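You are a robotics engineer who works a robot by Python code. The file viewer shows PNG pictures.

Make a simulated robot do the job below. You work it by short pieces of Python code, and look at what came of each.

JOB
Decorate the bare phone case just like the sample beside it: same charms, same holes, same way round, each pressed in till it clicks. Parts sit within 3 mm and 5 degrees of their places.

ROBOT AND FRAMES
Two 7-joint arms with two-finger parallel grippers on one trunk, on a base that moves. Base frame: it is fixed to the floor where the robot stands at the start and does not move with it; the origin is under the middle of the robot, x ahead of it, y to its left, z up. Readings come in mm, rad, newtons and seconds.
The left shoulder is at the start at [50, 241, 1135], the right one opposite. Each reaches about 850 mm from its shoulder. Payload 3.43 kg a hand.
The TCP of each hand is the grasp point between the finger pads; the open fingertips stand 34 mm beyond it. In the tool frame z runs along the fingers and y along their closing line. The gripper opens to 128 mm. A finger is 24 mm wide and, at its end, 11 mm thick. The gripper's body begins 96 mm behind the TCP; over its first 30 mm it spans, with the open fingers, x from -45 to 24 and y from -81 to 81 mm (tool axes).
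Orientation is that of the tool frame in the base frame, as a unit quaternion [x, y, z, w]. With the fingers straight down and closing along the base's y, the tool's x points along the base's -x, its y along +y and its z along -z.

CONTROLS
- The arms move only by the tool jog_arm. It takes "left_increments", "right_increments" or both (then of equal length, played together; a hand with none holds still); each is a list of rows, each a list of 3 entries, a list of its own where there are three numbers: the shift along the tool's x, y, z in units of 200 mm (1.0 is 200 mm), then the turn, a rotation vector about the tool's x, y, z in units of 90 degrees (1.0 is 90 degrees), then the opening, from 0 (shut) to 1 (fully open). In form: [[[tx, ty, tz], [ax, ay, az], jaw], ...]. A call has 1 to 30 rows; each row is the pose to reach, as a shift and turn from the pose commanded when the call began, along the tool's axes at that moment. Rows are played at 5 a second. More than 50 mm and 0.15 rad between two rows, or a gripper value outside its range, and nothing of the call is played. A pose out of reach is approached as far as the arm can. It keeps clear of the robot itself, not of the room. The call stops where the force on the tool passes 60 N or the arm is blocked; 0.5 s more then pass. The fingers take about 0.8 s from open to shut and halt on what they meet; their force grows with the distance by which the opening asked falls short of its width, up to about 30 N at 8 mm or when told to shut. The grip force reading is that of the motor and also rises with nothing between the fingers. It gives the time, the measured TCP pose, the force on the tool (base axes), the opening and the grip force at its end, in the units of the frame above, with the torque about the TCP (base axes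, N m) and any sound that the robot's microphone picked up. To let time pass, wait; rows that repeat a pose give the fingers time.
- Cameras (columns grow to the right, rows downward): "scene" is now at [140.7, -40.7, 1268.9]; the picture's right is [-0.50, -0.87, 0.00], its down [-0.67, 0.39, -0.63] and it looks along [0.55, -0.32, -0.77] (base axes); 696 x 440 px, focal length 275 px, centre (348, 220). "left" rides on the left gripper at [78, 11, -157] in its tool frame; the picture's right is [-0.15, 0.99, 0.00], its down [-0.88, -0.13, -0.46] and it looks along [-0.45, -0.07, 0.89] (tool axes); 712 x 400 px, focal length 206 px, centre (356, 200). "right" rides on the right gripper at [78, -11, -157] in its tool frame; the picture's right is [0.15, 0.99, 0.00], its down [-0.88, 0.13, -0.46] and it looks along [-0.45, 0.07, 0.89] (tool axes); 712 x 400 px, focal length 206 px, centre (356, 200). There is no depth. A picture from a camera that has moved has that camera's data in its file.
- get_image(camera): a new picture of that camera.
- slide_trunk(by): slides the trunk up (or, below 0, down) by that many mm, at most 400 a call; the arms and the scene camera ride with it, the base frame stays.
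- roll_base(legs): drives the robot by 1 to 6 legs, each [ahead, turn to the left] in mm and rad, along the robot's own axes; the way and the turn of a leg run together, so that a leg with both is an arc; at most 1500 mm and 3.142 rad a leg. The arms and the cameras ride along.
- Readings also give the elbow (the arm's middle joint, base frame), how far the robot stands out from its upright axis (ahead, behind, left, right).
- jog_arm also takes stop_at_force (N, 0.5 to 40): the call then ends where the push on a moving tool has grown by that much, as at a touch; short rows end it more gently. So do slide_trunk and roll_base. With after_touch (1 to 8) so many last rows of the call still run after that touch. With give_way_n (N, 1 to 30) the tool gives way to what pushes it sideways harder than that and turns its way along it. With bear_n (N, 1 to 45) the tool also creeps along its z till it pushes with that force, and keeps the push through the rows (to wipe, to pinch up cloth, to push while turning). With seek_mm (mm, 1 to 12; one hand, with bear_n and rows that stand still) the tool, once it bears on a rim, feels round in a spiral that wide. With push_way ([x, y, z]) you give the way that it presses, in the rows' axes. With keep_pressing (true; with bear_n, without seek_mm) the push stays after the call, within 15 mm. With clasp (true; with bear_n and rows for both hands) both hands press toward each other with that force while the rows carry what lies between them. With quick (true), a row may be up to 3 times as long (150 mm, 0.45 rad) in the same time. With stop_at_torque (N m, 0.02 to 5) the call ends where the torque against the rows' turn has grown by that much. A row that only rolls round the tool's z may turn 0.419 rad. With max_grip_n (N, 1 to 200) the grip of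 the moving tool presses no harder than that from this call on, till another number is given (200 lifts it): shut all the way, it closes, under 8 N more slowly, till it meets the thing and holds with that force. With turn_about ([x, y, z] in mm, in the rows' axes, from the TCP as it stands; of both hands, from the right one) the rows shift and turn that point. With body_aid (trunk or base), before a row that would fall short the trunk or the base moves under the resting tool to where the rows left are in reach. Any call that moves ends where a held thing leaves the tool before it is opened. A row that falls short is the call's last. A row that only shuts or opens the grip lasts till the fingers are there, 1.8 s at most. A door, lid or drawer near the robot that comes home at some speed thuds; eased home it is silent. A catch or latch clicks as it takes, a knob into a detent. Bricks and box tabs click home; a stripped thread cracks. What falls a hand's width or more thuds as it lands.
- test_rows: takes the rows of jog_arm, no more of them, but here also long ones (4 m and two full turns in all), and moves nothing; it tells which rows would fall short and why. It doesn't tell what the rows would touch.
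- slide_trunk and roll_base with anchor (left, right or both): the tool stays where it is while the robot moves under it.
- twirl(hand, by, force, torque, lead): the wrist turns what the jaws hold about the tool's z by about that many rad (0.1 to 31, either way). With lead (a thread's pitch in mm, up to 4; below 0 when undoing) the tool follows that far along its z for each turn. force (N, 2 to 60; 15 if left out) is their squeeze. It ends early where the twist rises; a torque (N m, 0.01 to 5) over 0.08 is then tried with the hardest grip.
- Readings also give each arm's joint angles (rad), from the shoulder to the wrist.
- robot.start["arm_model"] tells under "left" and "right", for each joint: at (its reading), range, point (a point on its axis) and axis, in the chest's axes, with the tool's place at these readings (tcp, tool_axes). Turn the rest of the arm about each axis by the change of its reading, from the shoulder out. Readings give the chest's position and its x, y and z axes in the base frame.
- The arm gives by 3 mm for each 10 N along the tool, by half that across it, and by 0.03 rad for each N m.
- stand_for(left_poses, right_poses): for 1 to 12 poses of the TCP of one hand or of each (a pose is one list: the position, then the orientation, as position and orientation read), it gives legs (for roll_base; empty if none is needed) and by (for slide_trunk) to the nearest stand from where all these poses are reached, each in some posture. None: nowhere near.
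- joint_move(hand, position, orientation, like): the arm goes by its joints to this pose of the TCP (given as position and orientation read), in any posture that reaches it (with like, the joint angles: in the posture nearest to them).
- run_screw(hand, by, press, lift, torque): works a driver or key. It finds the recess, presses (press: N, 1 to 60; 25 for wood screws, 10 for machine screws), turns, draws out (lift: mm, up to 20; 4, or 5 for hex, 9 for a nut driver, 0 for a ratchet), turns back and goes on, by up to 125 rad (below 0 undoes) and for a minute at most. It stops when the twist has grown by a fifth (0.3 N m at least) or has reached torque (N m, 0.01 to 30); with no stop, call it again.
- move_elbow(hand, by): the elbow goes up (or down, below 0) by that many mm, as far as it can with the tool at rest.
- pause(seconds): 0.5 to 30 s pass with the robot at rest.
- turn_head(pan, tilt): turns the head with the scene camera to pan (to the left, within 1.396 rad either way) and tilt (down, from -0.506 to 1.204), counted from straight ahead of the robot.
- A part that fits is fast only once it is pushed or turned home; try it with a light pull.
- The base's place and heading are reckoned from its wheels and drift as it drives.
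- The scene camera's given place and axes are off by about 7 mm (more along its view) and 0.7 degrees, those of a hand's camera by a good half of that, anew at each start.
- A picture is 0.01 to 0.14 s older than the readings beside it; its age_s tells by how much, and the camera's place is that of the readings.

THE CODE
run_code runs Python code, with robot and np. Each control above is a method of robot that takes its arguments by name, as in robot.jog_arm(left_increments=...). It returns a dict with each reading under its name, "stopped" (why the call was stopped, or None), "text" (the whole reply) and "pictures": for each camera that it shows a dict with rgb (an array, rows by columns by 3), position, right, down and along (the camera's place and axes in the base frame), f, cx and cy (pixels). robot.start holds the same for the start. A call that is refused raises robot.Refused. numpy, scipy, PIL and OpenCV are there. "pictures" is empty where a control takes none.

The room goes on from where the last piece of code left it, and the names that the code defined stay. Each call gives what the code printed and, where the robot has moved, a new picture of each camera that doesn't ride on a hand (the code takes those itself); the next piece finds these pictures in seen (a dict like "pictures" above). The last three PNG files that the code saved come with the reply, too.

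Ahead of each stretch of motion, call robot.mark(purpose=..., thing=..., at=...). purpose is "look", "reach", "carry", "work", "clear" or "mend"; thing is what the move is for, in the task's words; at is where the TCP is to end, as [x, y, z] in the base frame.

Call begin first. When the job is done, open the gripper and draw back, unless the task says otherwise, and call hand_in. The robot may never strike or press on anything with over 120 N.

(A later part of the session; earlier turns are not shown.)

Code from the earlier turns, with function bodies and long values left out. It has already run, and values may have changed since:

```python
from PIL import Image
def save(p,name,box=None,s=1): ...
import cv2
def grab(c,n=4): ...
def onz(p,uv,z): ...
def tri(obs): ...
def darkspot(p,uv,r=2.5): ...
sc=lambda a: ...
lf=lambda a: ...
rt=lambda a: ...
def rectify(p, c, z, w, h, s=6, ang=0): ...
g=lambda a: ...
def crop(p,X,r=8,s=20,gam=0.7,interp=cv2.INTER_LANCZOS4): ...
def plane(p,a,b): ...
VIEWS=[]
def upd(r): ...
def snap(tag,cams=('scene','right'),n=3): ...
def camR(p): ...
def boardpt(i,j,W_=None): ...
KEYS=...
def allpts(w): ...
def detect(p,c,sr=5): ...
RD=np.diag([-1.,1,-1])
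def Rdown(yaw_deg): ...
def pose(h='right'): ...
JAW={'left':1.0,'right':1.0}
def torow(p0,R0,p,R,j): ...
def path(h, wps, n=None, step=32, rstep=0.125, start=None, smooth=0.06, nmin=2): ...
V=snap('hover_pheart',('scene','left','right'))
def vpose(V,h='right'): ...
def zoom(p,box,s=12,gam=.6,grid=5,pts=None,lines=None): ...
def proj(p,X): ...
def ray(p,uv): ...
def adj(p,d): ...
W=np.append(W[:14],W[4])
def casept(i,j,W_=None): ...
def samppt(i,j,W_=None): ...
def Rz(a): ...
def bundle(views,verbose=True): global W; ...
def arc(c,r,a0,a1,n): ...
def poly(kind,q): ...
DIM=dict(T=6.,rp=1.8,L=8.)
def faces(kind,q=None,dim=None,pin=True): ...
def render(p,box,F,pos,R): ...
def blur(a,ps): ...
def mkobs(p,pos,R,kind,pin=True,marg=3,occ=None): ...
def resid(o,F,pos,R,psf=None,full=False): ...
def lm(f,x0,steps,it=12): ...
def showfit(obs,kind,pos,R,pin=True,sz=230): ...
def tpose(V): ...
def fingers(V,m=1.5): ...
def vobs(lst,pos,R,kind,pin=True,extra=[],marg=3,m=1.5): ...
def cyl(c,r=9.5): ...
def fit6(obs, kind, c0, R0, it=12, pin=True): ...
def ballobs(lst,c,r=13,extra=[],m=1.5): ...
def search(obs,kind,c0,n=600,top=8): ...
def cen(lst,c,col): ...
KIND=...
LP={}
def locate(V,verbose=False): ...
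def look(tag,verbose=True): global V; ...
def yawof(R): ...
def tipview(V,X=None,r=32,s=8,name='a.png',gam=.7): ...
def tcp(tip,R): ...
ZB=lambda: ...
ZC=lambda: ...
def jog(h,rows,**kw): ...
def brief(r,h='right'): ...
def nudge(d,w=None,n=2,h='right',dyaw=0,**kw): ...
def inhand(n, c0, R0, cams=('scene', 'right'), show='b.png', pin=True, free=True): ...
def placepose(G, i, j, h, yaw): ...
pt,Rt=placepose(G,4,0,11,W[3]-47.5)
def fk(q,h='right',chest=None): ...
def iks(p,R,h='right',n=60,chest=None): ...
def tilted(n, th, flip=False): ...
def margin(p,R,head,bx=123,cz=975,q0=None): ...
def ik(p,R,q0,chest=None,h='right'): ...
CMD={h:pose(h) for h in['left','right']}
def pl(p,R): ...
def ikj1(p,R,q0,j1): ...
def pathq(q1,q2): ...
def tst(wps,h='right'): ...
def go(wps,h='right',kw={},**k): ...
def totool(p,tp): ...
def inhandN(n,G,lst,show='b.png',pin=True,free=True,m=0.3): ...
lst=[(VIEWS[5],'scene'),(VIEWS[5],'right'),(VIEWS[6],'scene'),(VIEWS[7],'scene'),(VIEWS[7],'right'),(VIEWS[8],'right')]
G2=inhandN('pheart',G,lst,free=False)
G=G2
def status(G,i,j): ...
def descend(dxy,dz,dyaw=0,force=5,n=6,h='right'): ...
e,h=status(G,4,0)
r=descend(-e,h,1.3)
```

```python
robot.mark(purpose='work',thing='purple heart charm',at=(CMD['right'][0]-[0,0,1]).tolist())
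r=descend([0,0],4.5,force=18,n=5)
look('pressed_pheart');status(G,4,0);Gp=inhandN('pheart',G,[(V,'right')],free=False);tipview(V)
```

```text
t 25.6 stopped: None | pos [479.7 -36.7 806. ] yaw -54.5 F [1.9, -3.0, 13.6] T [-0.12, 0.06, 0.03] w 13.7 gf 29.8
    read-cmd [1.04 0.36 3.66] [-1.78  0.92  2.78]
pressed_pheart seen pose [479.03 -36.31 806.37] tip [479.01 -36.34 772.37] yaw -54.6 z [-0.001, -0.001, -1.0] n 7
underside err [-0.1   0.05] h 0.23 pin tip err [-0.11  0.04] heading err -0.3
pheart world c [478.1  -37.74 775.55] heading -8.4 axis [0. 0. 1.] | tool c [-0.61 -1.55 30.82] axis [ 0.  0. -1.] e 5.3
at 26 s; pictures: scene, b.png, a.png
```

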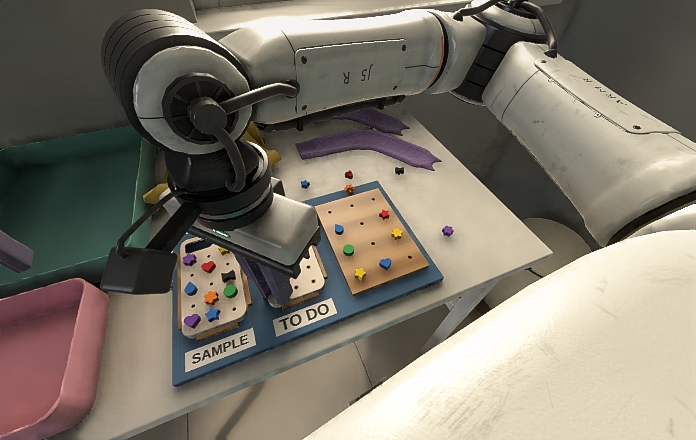

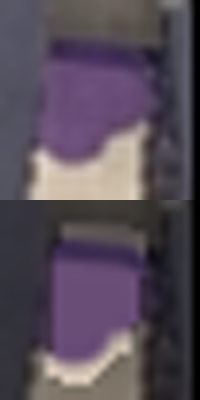

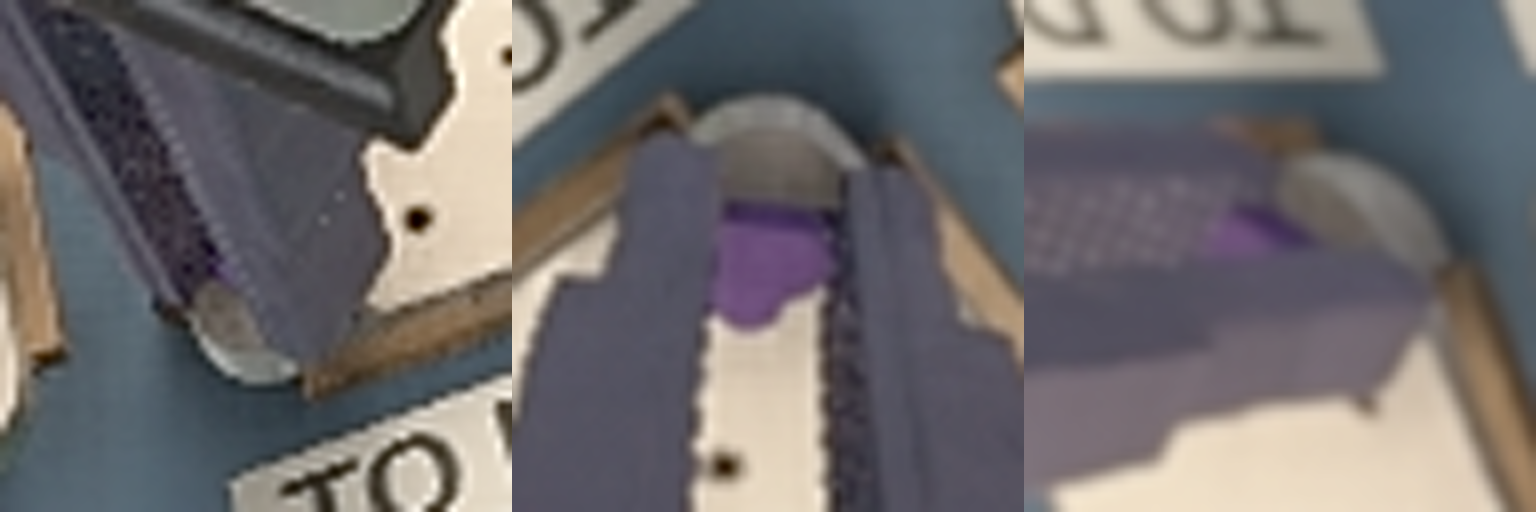

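```python
print(r['text']);print(r.keys())
if 'click' not in r['text']:
    r=descend([0,0],3.2,force=14,n=4);print(r['text'])
    look('pressed_pheart');status(G,4,0);Gp=inhandN('pheart',G,[(V,'right')],free=False);tipview(V)
```

```text
t: 25.6
left_position: [580.6, 233.9, 910.4]
left_orientation: [0.001, 1.0, 0.0, 0.0]
left_contact_force: [-0.7, -0.1, 0.3]
left_torque: [0.02, 0.01, 0.02]
left_gripper_width: 128.0
left_gripper_force: 0.0
left_joint angles: [1.939, 0.866, -1.492, 1.803, 1.895, -1.857, 0.993]
left_elbow: [409.0, 465.3, 1053.1]
right_position: [479.7, -36.7, 806.0]
right_orientation: [0.458, 0.889, -0.001, 0.0]
right_contact_force: [1.9, -3.0, 13.6]
right_torque: [-0.12, 0.06, 0.03]
right_gripper_width: 13.7
right_gripper_force: 29.8
right_joint angles: [1.635, 0.363, -1.405, 2.065, -1.428, 1.707, -0.475]
right_elbow: [500.6, -332.7, 996.3]
right joints allow a turn about the tool's z of: [3.491, -2.443]
trunk travel left (down, up): [-147.0, 254.0]
robot x, y, heading: [155.4, 1.3, -0.005]
stands out: [470.0, 280.0, 528.0, 390.0]
chest position: [157.7, 0.0, 975.7]
chest axes: [[1.0, -0.0016, 0.0005], [0.0016, 1.0, 0.0001], [-0.0005, -0.0001, 1.0]]
head pan, tilt: [-0.522, 0.885]
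dict_keys(['stopped', 'text', 't', 'left_position', 'left_orientation', 'left_contact_force', 'left_torque', 'left_gripper_width', 'left_gripper_force', 'left_joint angles', 'left_elbow', 'right_position', 'right_orientation', 'right_contact_force', 'right_torque', 'right_gripper_width', 'right_gripper_force', 'right_joint angles', 'right_elbow', "right joints allow a turn about the tool's z of", 'trunk travel left (down, up)', 'robot x, y, heading', 'stands out', 'chest position', 'chest axes', 'head pan, tilt', 'pictures'])
t 26.7 stopped: None | pos [479.7 -36.7 806. ] yaw -54.5 F [-0.3, -3.0, 20.4] T [-0.15, 0.12, 0.02] w 13.7 gf 30.4
    read-cmd [1.04 0.36 6.86] [-1.78  0.92  2.78]
t: 26.7
left_position: [579.8, 234.4, 911.9]
left_orientation: [0.001, 1.0, 0.0, 0.001]
left_contact_force: [-0.2, 0.0, -0.1]
left_torque: [0.01, 0.03, 0.03]
left_gripper_width: 128.0
left_gripper_force: 0.1
left_joint angles: [1.939, 0.866, -1.492, 1.803, 1.895, -1.857, 0.993]
left_elbow: [409.0, 465.3, 1053.1]
right_position: [479.7, -36.7, 806.0]
right_orientation: [0.458, 0.889, -0.001, 0.0]
right_contact_force: [-0.3, -3.0, 20.4]
right_torque: [-0.15, 0.12, 0.02]
right_gripper_width: 13.7
right_gripper_force: 30.4
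right_joint angles: [1.634, 0.363, -1.405, 2.065, -1.428, 1.707, -0.476]
right_elbow: [500.6, -332.7, 996.3]
right joints allow a turn about the tool's z of: [3.491, -2.443]
trunk travel left (down, up): [-147.0, 254.0]
robot x, y, heading: [155.4, 1.3, -0.005]
stands out: [469.0, 280.0, 528.0, 390.0]
chest position: [156.6, -0.6, 975.9]
chest axes: [[1.0, -0.0016, 0.0011], [0.0016, 1.0, 0.0001], [-0.0011, -0.0001, 1.0]]
head pan, tilt: [-0.522, 0.885]
pressed_pheart seen pose [479.04 -36.34 806.36] tip [479.   -36.35 772.36] yaw -54.6 z [-0.001, -0.0, -1.0] n 7
underside err [-0.11  0.04] h 0.22 pin tip err [-0.11  0.04] heading err -0.3
pheart world c [478.1  -37.78 775.48] heading -8.2 axis [0. 0. 1.] | tool c [-0.65 -1.57 30.89] axis [ 0.  0. -1.] e 5.4
at 27 s; pictures: scene, b.png, a.png
```

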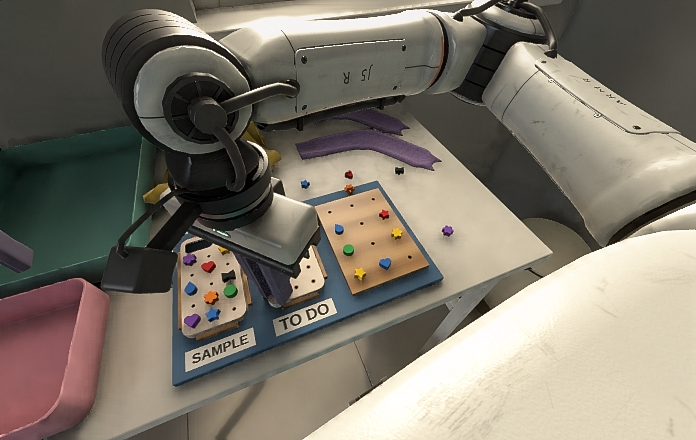

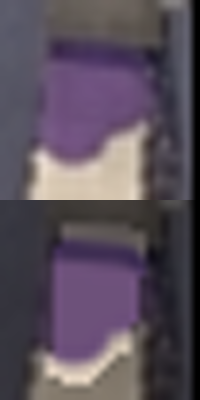

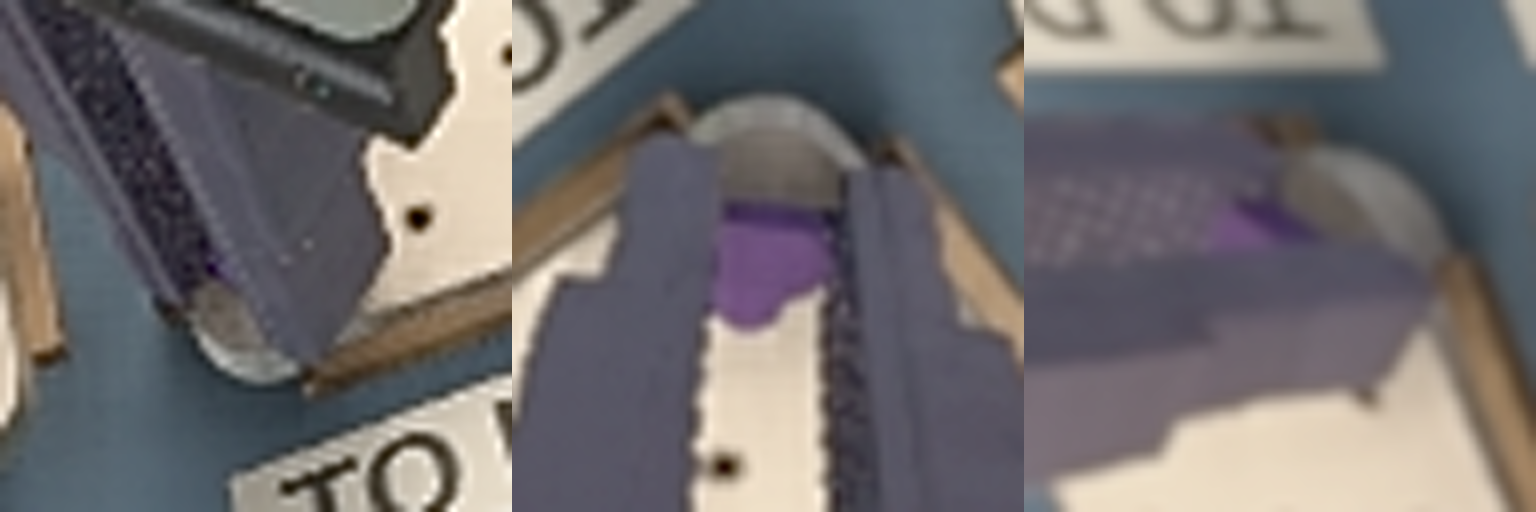

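```python
def pull(zc,h='right'):
    p,R=CMD[h];q=np.array([p[0],p[1],zc])
    return jog(h,[torow(p,R,p+(q-p)*f,R,JAW[h]) for f in(.5,.85,1,1,1)])
r=pull(808.0)
look('pull_pheart');status(G,4,0);Gp=inhandN('pheart',G,[(V,'right')],free=False);tipview(V)
```

```text
t 27.8 stopped: None | pos [479.2 -36.5 806.5] yaw -54.5 F [1.0, 1.0, 0.1] T [-0.01, -0.01, -0.05] w 13.7 gf 30.2
    right_mean force: [-0.23, -0.1, 0.15]
    read-cmd [ 0.54  0.56 -1.5 ] [0.92 1.78 2.78]
pull_pheart seen pose [478.95 -36.47 807.57] tip [478.88 -36.42 773.57] yaw -54.5 z [-0.002, 0.002, -1.0] n 7
underside err [-0.23 -0.03] h 1.43 pin tip err [-0.24 -0.02] heading err -0.3
pheart world c [477.89 -37.9  776.75] heading -7.9 axis [ 0. -0.  1.] | tool c [-0.62 -1.67 30.82] axis [ 0.  0. -1.] e 5.5
at 28 s; pictures: scene, b.png, a.png
```

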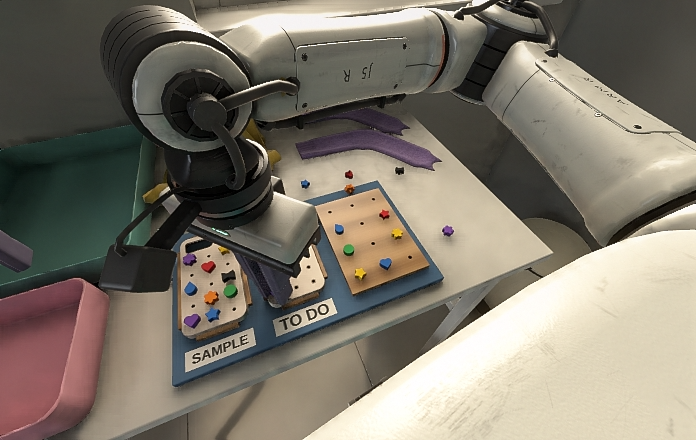

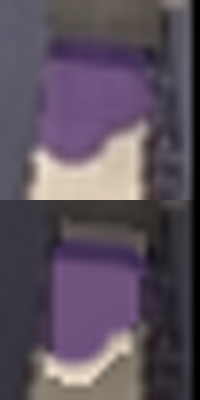

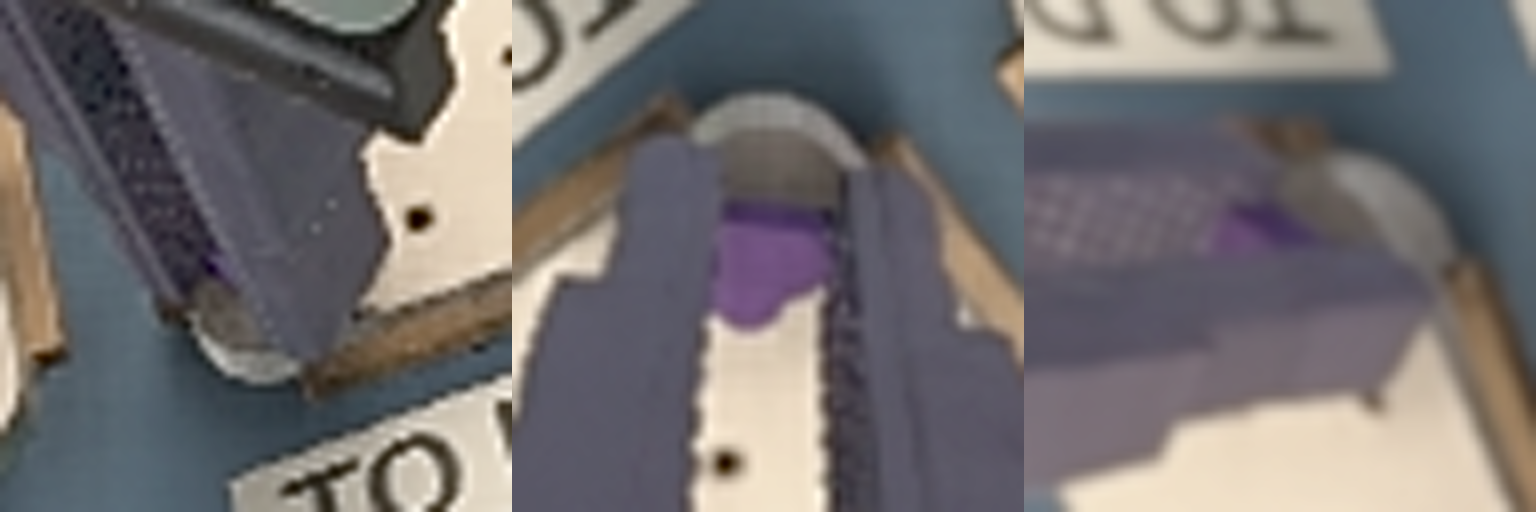

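```python
X=allpts(W)
for U in VIEWS[-5:]:
    print(U['tag'])
    for c in['scene','left','right']:
        print('  ',c,[(''.join(map(str,KEYS[k])),np.round(uv-proj(U['c_'+c],X[k]),2).tolist()) for k,uv in U['det_'+c].items() if KEYS[k][0]=='c'][-6:])
Image.fromarray(np.vstack([np.hstack([crop(U['c_'+c],casept(4,0),24,11,.7,cv2.INTER_CUBIC) for c in['scene','right','left']]) for U in VIEWS[-2:]])).save('a.png')
```

```text
over_pheart
   scene [('c32', [-0.03, 0.02]), ('c41', [-0.02, -0.03]), ('c42', [0.01, -0.04])]
   left [('c10', [0.06, 0.04]), ('c11', [0.0, 0.04]), ('c12', [-0.06, 0.02]), ('c20', [0.05, -0.05]), ('c21', [-0.01, -0.07]), ('c22', [-0.1, -0.06])]
   right [('c00', [0.07, 0.09]), ('c12', [0.05, -0.0])]
in_pheart
   scene [('c32', [0.07, 0.18]), ('c41', [0.08, 0.17]), ('c42', [0.04, 0.14])]
   left [('c10', [-0.03, -0.11]), ('c11', [0.07, -0.05]), ('c12', [-0.05, 0.06]), ('c20', [-0.01, -0.17]), ('c21', [-0.15, -0.11]), ('c22', [-0.08, 0.04])]
   right [('c12', [0.02, -0.05])]
pressed_pheart
   scene [('c32', [0.01, 0.14]), ('c41', [0.02, 0.24]), ('c42', [0.02, 0.17])]
   left [('c10', [-0.01, -0.08]), ('c11', [0.01, -0.06]), ('c12', [0.01, 0.02]), ('c20', [0.03, -0.16]), ('c21', [-0.08, -0.12]), ('c22', [-0.14, -0.0])]
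   right [('c12', [0.09, -0.08])]
pressed_pheart
   scene [('c32', [-0.01, 0.14]), ('c41', [0.11, 0.3]), ('c42', [0.01, 0.2])]
   left [('c10', [0.05, -0.08]), ('c11', [0.04, -0.02]), ('c12', [-0.05, 0.01]), ('c20', [0.04, -0.24]), ('c21', [-0.01, -0.06]), ('c22', [-0.08, -0.02])]
   right [('c12', [0.11, -0.08])]
pull_pheart
   scene [('c32', [0.01, 0.14]), ('c41', [0.04, 0.14]), ('c42', [0.0, 0.15])]
   left [('c10', [0.01, -0.08]), ('c11', [0.01, 0.04]), ('c12', [-0.06, 0.01]), ('c20', [-0.01, -0.22]), ('c21', [-0.08, -0.07]), ('c22', [-0.08, -0.01])]
   right [('c12', [0.06, -0.06])]
at 28 s; pictures: a.png
```

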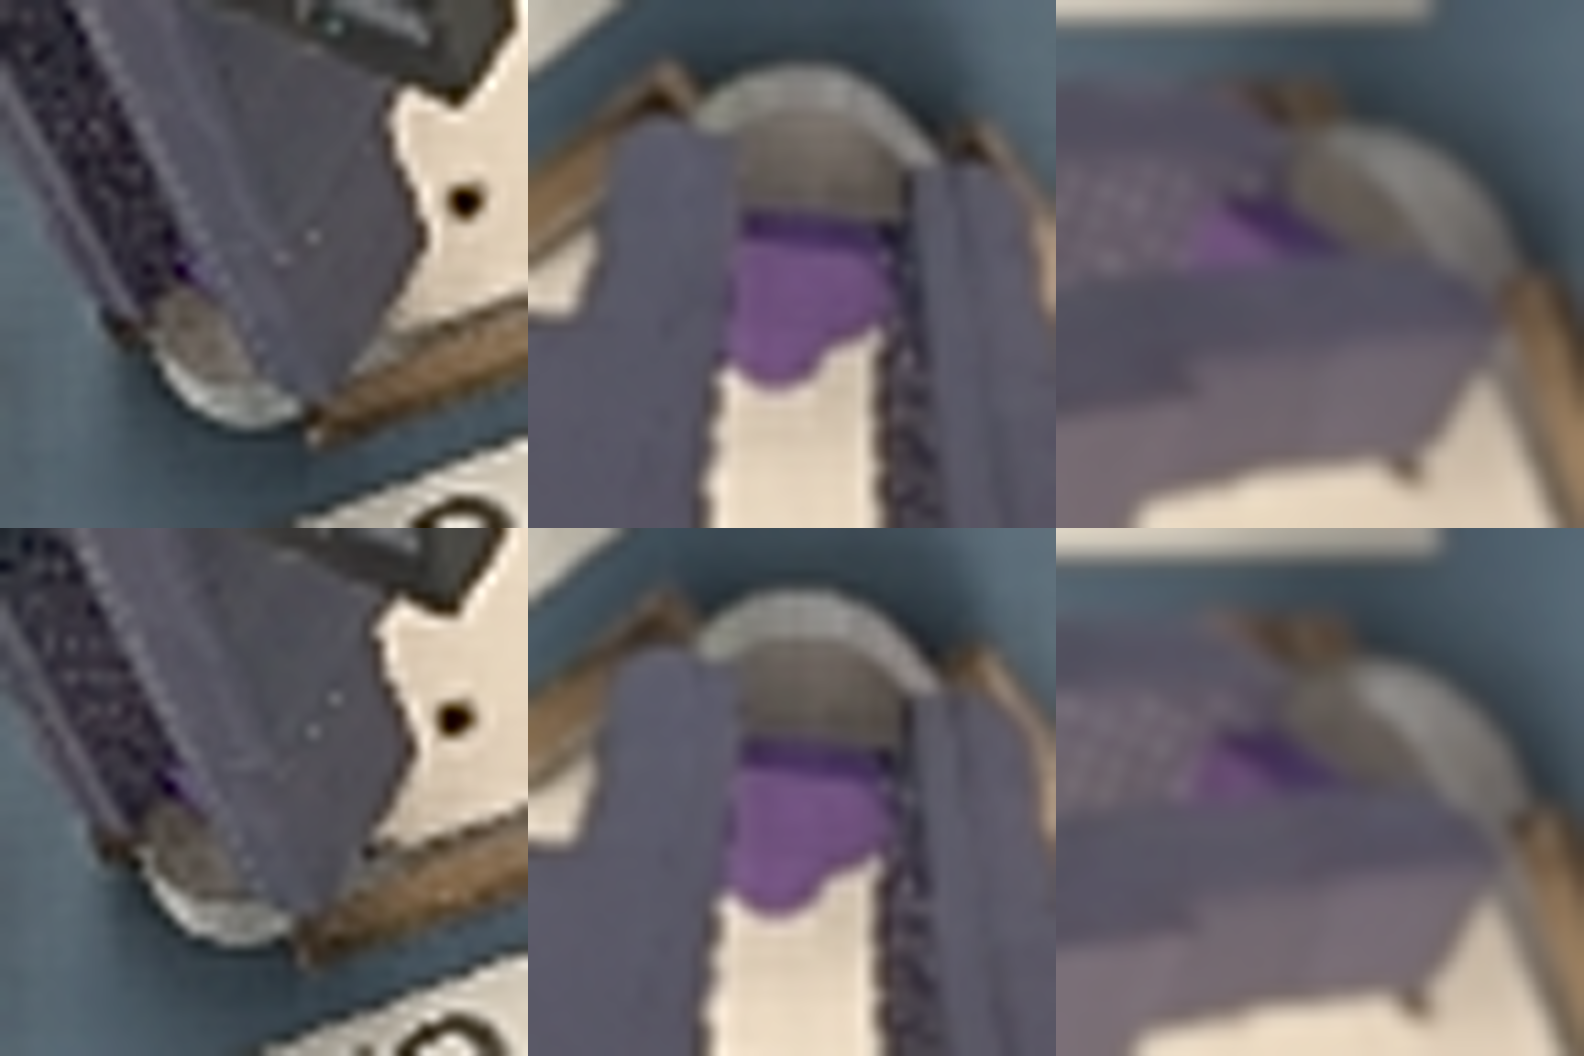

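```python
def fitup(n,pos,hd,lst,show=None,extra=[],m=.8,fixxy=False):
    k=KIND[n];obs=vobs(lst,pos,Rz(np.radians(hd)),k,False,extra,2,m);F=faces(k,pin=False)
    x,e=lm(lambda x:np.concatenate([resid(o,F,pos+x[:3],Rz(np.radians(x[3]))) for o in obs]+[x[:2]*(1000 if fixxy else 0)]),[0,0,.6,hd],[.2,.2,.2,1.5])
    if show: Image.fromarray(showfit(obs,k,pos+x[:3],Rz(np.radians(x[3])),False,200)).save(show)
    print(n,'offset',x[:3],'heading %.1f (err %.1f)'%(x[3],x[3]-W[3]),'e %.1f'%e,len(obs));return x
for i in[3,4,5]: fitup('pheart',boardpt(2,1),30,[(VIEWS[i],'scene'),(VIEWS[i],'right')],m=.3)
robot.mark(purpose='mend',thing='purple heart charm',at=(CMD['right'][0]+[0,0,1]).tolist())
p,R=CMD['right']
r=jog('right',[torow(p,R,p+[0,0,-.5],R,21/128),torow(p,R,p+[0,0,-.5],R,21/128),torow(p,R,p+[0,0,0.3],R,21/128),torow(p,R,p+[0,0,1.3],R,21/128)])
look('open_pheart');fitup('pheart',casept(4,0),-8.5,[(V,'scene'),(V,'right'),(V,'left')],'b.png');tipview(V)
```

```text
pheart offset [-0.14  0.18  0.78] heading 29.8 (err 38.3) e 7.9 2
pheart offset [-0.11  0.1   0.67] heading 30.9 (err 39.4) e 7.1 2
pheart offset [ 0.36 -0.67  2.1 ] heading 33.1 (err 41.6) e 5.6 2
t 29.0 stopped: None | pos [478.9 -36.3 807.4] yaw -54.5 F [0.2, 0.4, -0.6] T [0.0, -0.01, 0.01] w 20.6 gf 0.1
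    read-cmd [ 0.24  0.76 -1.9 ] [0.92 1.78 2.78]
open_pheart seen pose [478.11 -35.89 808.89] tip [478.05 -35.89 774.89] yaw -54.5 z [-0.002, -0.0, -1.0] n 9
pheart offset [-0.89  0.69  3.63] heading -8.4 (err 0.1) e 5.8 2
at 29 s; pictures: scene, b.png, a.png
```

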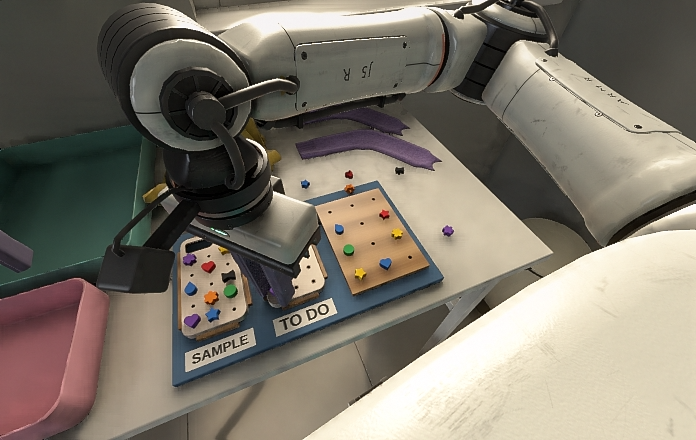

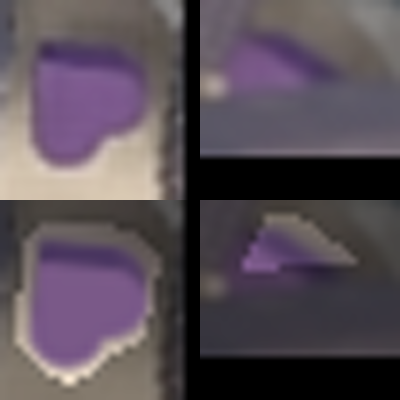

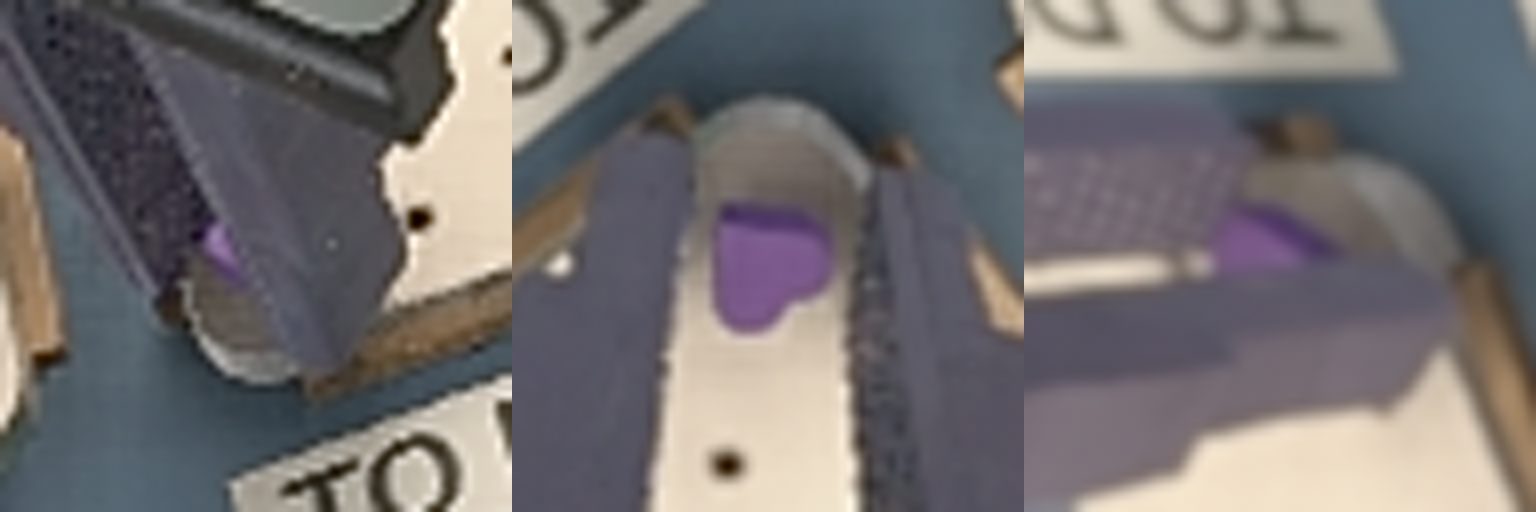

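```python
fitup('pheart',casept(4,0)+[-.3,0,0],-8.5,[(V,'right')],fixxy=True)
robot.mark(purpose='work',thing='purple heart charm',at=CMD['right'][0].tolist())
r=nudge([.3,0,0],w=0,n=1)
look('regrip');G=inhandN('pheart',(G[0]+[0,0,2.4],G[1]),[(V,'right')],free=False)
r=descend([0,0],7,force=22,n=5)
look('pressed_pheart');status(G,4,0);Gp=inhandN('pheart',G,[(V,'right')],free=False);tipview(V)
```

```text
pheart offset [-0.    0.    1.78] heading -8.4 (err 0.1) e 6.1 1
t 29.8 stopped: None | pos [479.1 -36.4 807.5] yaw -54.5 F [0.1, 0.3, 0.0] T [0.02, -0.02, 0.0] w 13.7 gf 29.6
    read-cmd [ 0.14  0.66 -1.8 ] [0.92 1.78 2.78]
regrip seen pose [478.38 -36.11 808.97] tip [478.34 -36.08 774.97] yaw -54.5 z [-0.001, 0.001, -1.0] n 7
pheart world c [478.03 -38.33 775.82] heading -7.7 axis [ 0. -0.  1.] | tool c [-1.65 -1.56 33.15] axis [ 0.  0. -1.] e 5.0
t 31.2 stopped: None | pos [479.4 -36.5 808.4] yaw -54.5 F [-3.0, -2.3, 15.1] T [-0.11, 0.04, 0.01] w 13.7 gf 30.6
    heard: snap
    read-cmd [0.44 0.56 6.1 ] [ 4.47 -0.06  2.78]
pressed_pheart seen pose [478.71 -36.47 807.36] tip [478.78 -36.32 773.37] yaw -54.5 z [0.002, 0.004, -1.0] n 7
underside err [ 0.16 -0.34] h -1.07 pin tip err [ 0.17 -0.32] heading err 0.7
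pheart world c [478.45 -38.57 774.22] heading -7.7 axis [-0. -0.  1.] | tool c [-1.65 -1.57 33.13] axis [ 0.  0. -1.] e 5.1
at 31 s; pictures: scene, b.png, a.png
```

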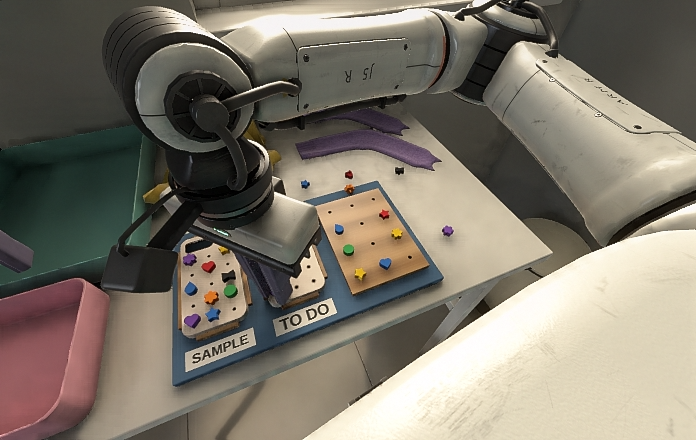

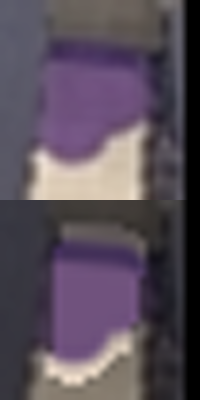

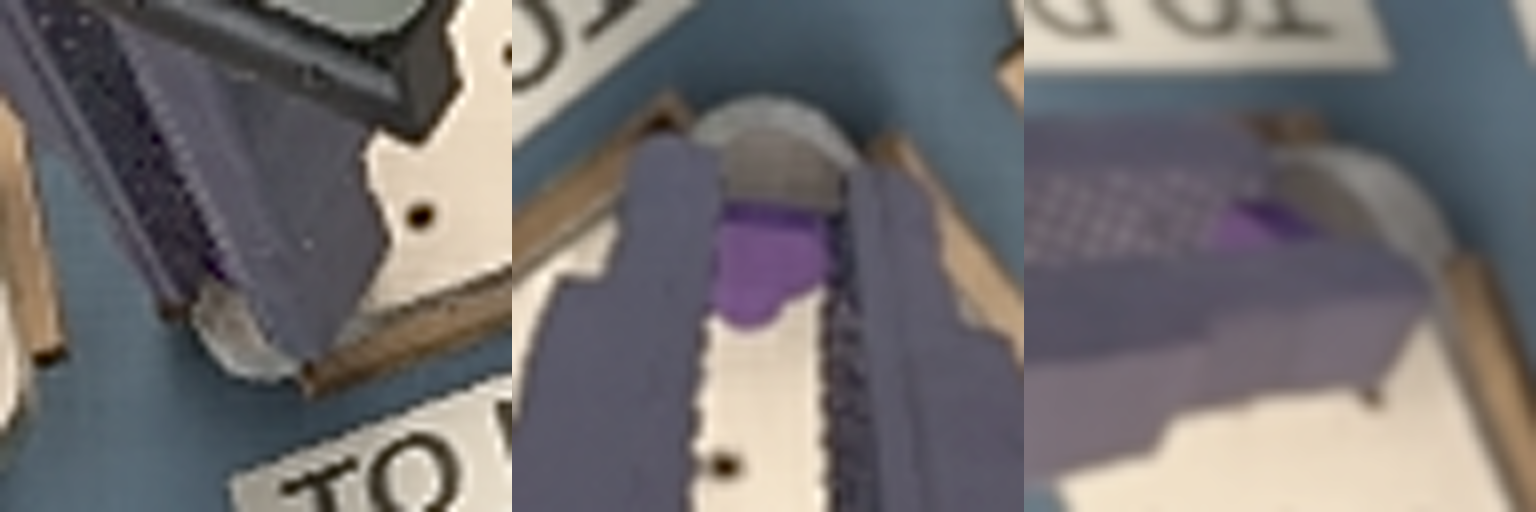

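```python
r=pull(808.8)
look('pull_pheart');Gp=inhandN('pheart',G,[(V,'right')],free=False,show=None)
X=allpts(W)
for c in['scene','left']: print(c,[(''.join(map(str,KEYS[k])),np.round(uv-proj(V['c_'+c],X[k]),2).tolist()) for k,uv in detect(V['c_'+c],c,3).items() if KEYS[k][0]=='c'])
lst=[(VIEWS[i],c) for i,c in [(2,'scene'),(3,'left'),(7,'scene'),(7,'right'),(9,'right'),(9,'left'),(9,'scene')]]
c,R=LP['bstar'];obs=ballobs(lst,c,13);c,R,e=fit6(obs,'star',c,R);print(c,R[:,2],np.degrees(np.arctan2(R[1,0],R[0,0])),e);LP['bstar']=(c,R)
Image.fromarray(showfit(obs,'star',c-R[:,2]*DIM['T']/2,R,sz=200)).save('a.png')
```

```text
t 32.3 stopped: None | pos [479.7 -36.6 808.3] yaw -54.4 F [0.0, 0.7, -0.7] T [0.06, 0.0, 0.02] w 13.7 gf 29.7
    right_mean force: [0.29, 0.27, 0.16]
    read-cmd [ 0.74  0.46 -0.5 ] [-0.    0.    4.56]
pull_pheart seen pose [478.97 -36.34 807.97] tip [478.95 -36.21 773.97] yaw -54.5 z [-0.0, 0.004, -1.0] n 7
pheart world c [478.61 -38.41 774.94] heading -7.8 axis [ 0. -0.  1.] | tool c [-1.59 -1.56 33.02] axis [ 0.  0. -1.] e 5.0
scene [('c32', [0.04, -0.27]), ('c41', [0.16, -0.28]), ('c42', [0.04, -0.29])]
left [('c00', [0.06, -0.17]), ('c01', [0.07, -0.05]), ('c02', [0.2, 0.01]), ('c10', [-0.06, 0.01]), ('c11', [0.03, -0.04]), ('c12', [0.02, 0.06]), ('c20', [-0.24, -0.08]), ('c21', [-0.25, -0.0]), ('c22', [-0.14, 0.08])]
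[ 662.42 -159.56  759.2 ] [ 0. -0.  1.] -107.78709430587833 8.986385065393065
at 32 s; pictures: scene, a.png
```

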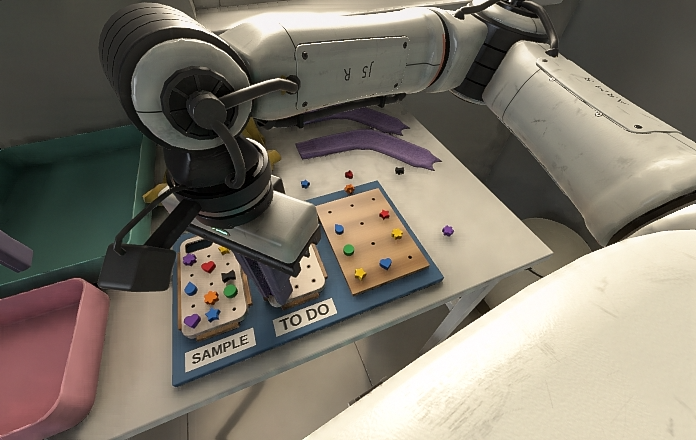

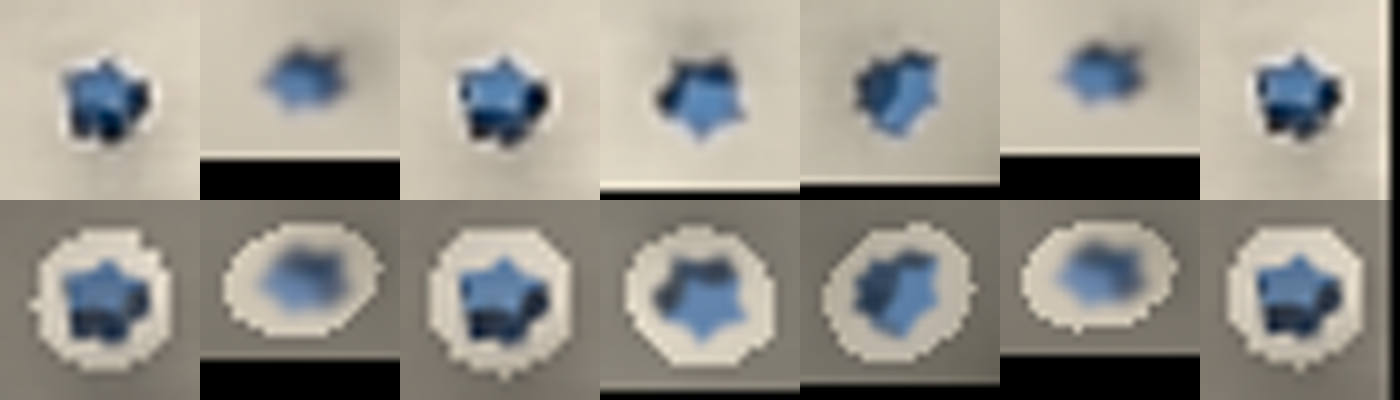

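```python
def leave(wps,w=21,up=22,down=0.,h='right',**k):
    # open in place, then flow on to the waypoints
    p,R=CMD[h];JAW0=JAW[h];JAW[h]=w/128
    rows=[torow(p,R,p-[0,0,down],R,w/128)]*3+path(h,[(p-up*R[:,2],R,w)]+wps,start=CMD[h],**k);JAW[h]=JAW0
    t=robot.test_rows(**{h+'_increments':rows})['text']
    if not t.startswith('every'): raise RuntimeError(t)
    return jog(h,rows)
cs=LP['bstar'][0];Rg=Rdown(-53.8);tip=cs+0.7*Rg[:,1]
robot.mark(purpose='reach',thing='blue star charm',at=tcp(tip,Rg).tolist())
r=leave([(tcp(tip+[-10,6,38],Rg),Rg,26),(tcp(tip+[0,0,10],Rg),Rg,26)],down=.8)
print(r['right_joint angles'])
look('over_bstar');x=fitup('bstar',cs-[0,0,4.5],36.2,[(V,'scene'),(V,'right'),(V,'left'),(VIEWS[7],'scene'),(VIEWS[9],'right')],'b.png');tipview(V)
save(V['right'],'c.png',(150,20,550,260),4)
```

```text
t 35.9 stopped: None | pos [ 664.6 -158.6  802.2] yaw -54.0 F [0.9, 0.3, 0.1] T [-0.03, 0.01, -0.02] w 26.9 gf 0.1
    read-cmd [ 1.61  0.55 -1.  ] [ 4.5   4.45 -3.51]
[1.59, 0.559, -1.403, 1.515, -1.559, 1.749, -1.241]
over_bstar seen pose [ 664.86 -158.06  802.66] tip [ 664.63 -157.92  768.66] yaw -54.0 z [-0.007, 0.004, -1.0] n 7
bstar offset [0.  0.  0.6] heading 36.2 (err 44.7) e 10.6 5
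at 36 s; pictures: scene, b.png, a.png, c.png
```

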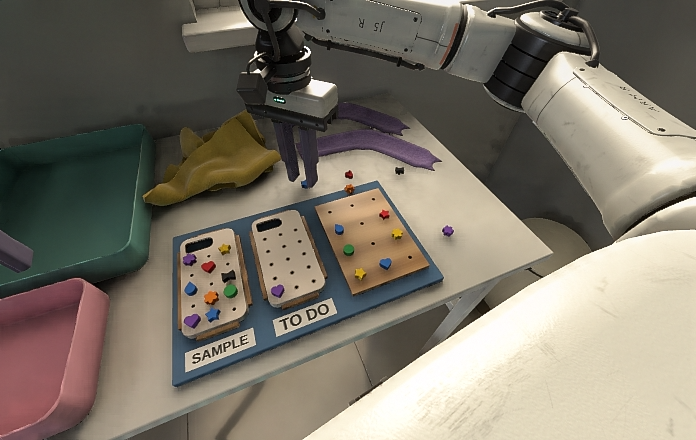

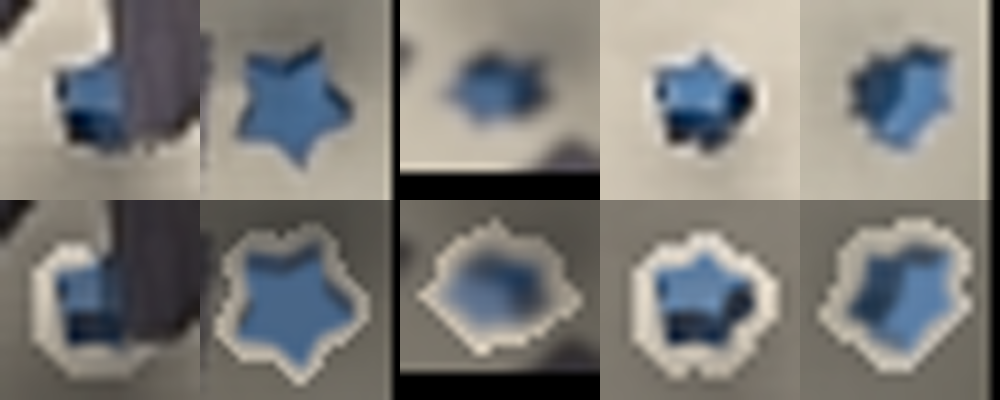

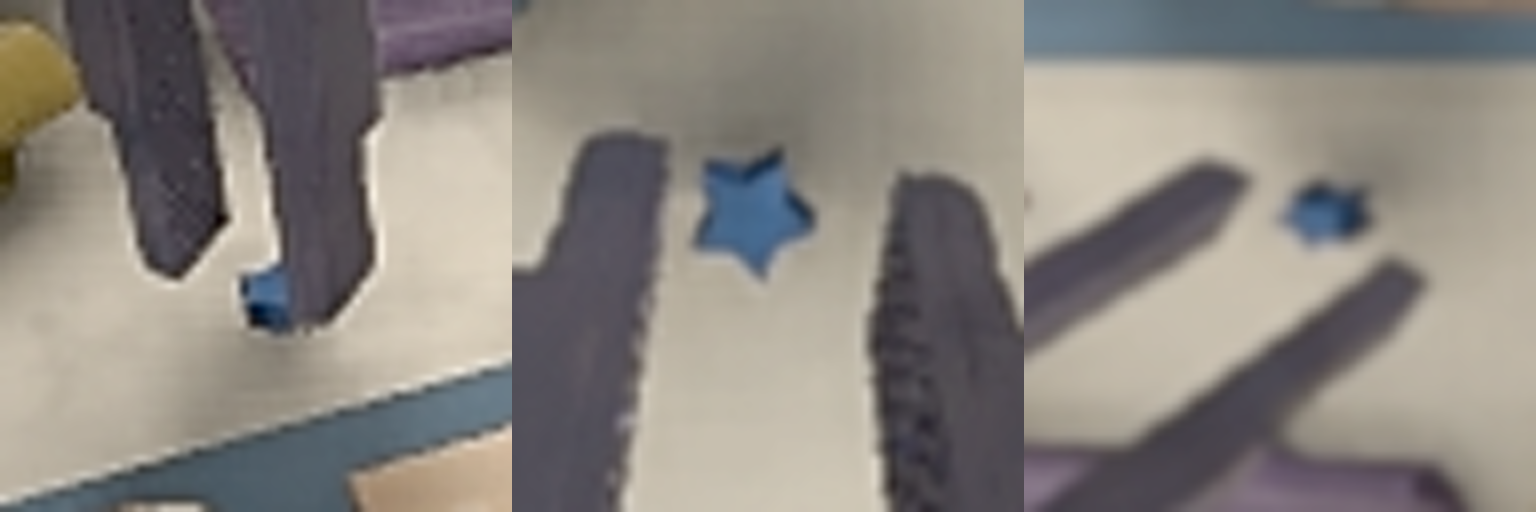

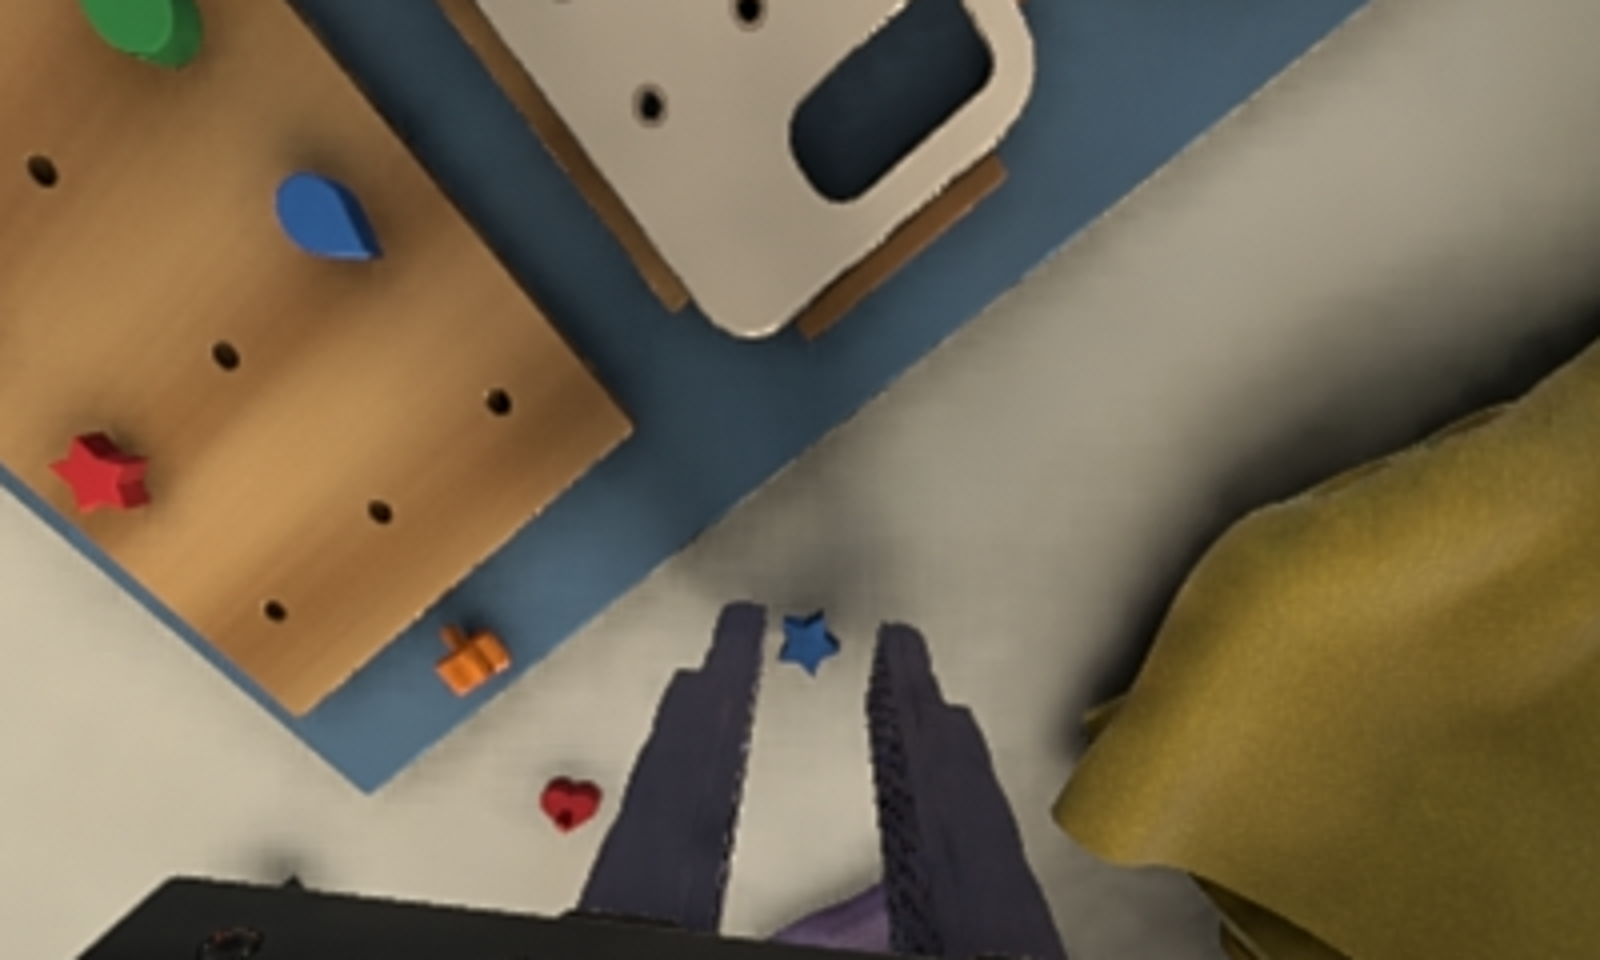

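```python
def tiperr(tip):
    p,R=V['tp'];d=tip-(p+34*R[:,2]);print('to go',d,'tool',R.T@d);return d
d=tiperr(tip)
r=nudge([d[0]*.7,d[1]*.7,d[2]],w=22,n=3)
look('at_bstar');x=fitup('bstar',cs-[0,0,4.5],36.2,[(V,'right')],'b.png',fixxy=True);d=tiperr(tip);tipview(V)
```

```text
to go [-1.64 -1.22 -9.46] tool [-0.09 -2.02  9.47]
t 36.8 stopped: None | pos [ 662.7 -159.1  792.2] yaw -53.6 F [0.0, 0.2, 0.6] T [-0.04, 0.01, 0.0] w 21.9 gf 0.1
    read-cmd [ 0.87  0.9  -1.54] [ 0.88 -2.69  2.74]
at_bstar seen pose [ 662.06 -158.65  793.46] tip [ 662.14 -158.63  759.46] yaw -53.6 z [0.002, 0.001, -1.0] n 5
bstar offset [0.   0.   1.06] heading 36.0 (err 44.5) e 6.3 1
to go [ 0.85 -0.52 -0.26] tool [-0.92  0.38  0.27]
at 37 s; pictures: scene, b.png, a.png
```

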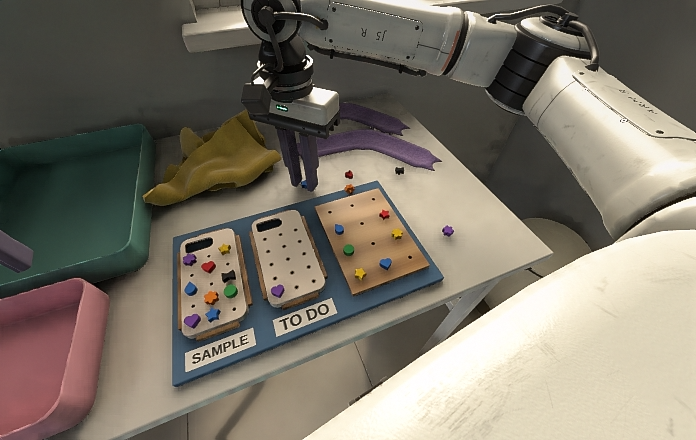

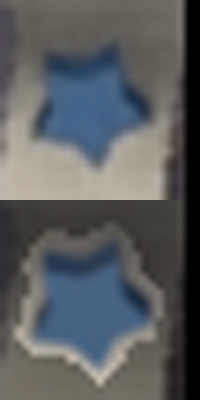

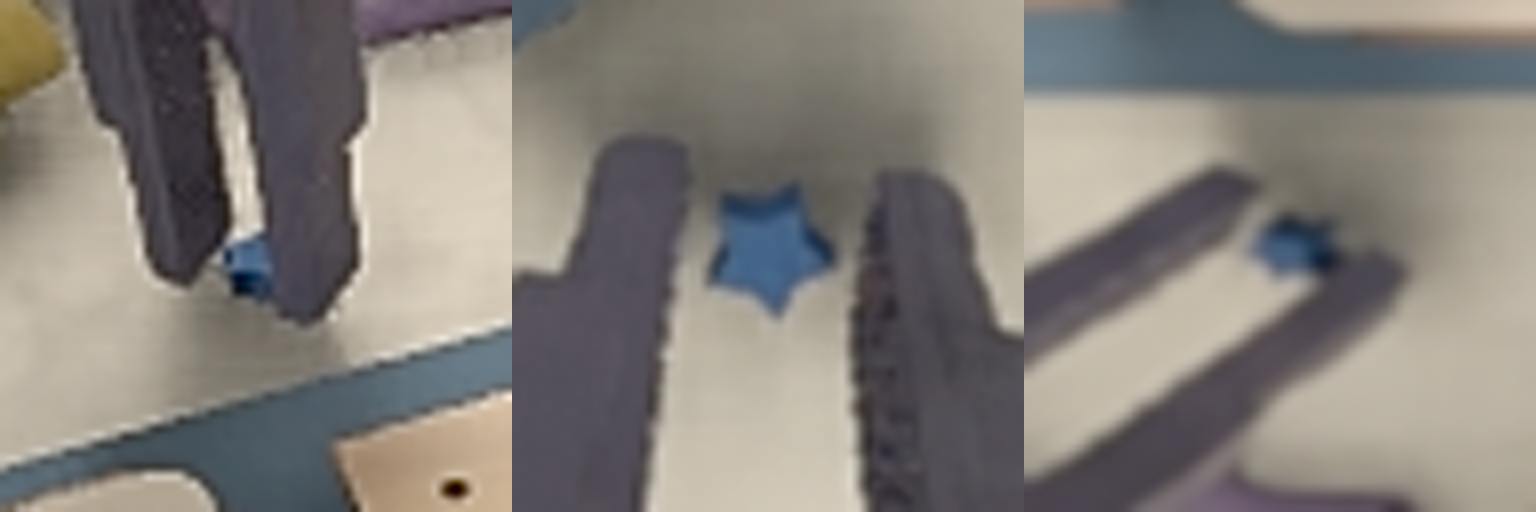

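```python
def close(width,d=(0,0,0),h='right',**kw):
    p,R=CMD[h];return jog(h,[torow(p,R,p+np.array(d,float),R,w/128) for w in(width+2.5,width-1,0)],**kw)
def guess(c,hd):
    p,R=V['tp'];return R.T@(c-p),R.T@Rz(np.radians(hd))
r=close(15.4,d*.7+[0,0,-.2])
look('grip_bstar');G=guess(cs,36.2);print(G[0]);G=inhandN('bstar',G,[(V,c) for c in['scene','right','left']]);tipview(V)
```

```text
t 37.8 stopped: None | pos [ 663.4 -159.8  792.6] yaw -53.6 F [-0.6, -0.2, 0.8] T [0.01, 0.04, -0.01] w 15.5 gf 30.0
    right_mean force: [-0.11, 0.15, 0.09]
    read-cmd [ 0.97  0.56 -0.75] [ 0.88 -2.69  2.74]
grip_bstar seen pose [ 662.85 -159.16  793.23] tip [ 662.84 -159.16  759.23] yaw -53.6 z [-0.0, 0.0, -1.0] n 5
[-0.07 -0.57 34.03]
bstar world c [ 663.09 -160.83  758.07] heading 35.2 axis [ 0.01 -0.01  1.  ] | tool c [-1.49 -0.78 35.16] axis [-0.01  0.   -1.  ] e 5.6
at 38 s; pictures: scene, b.png, a.png
```

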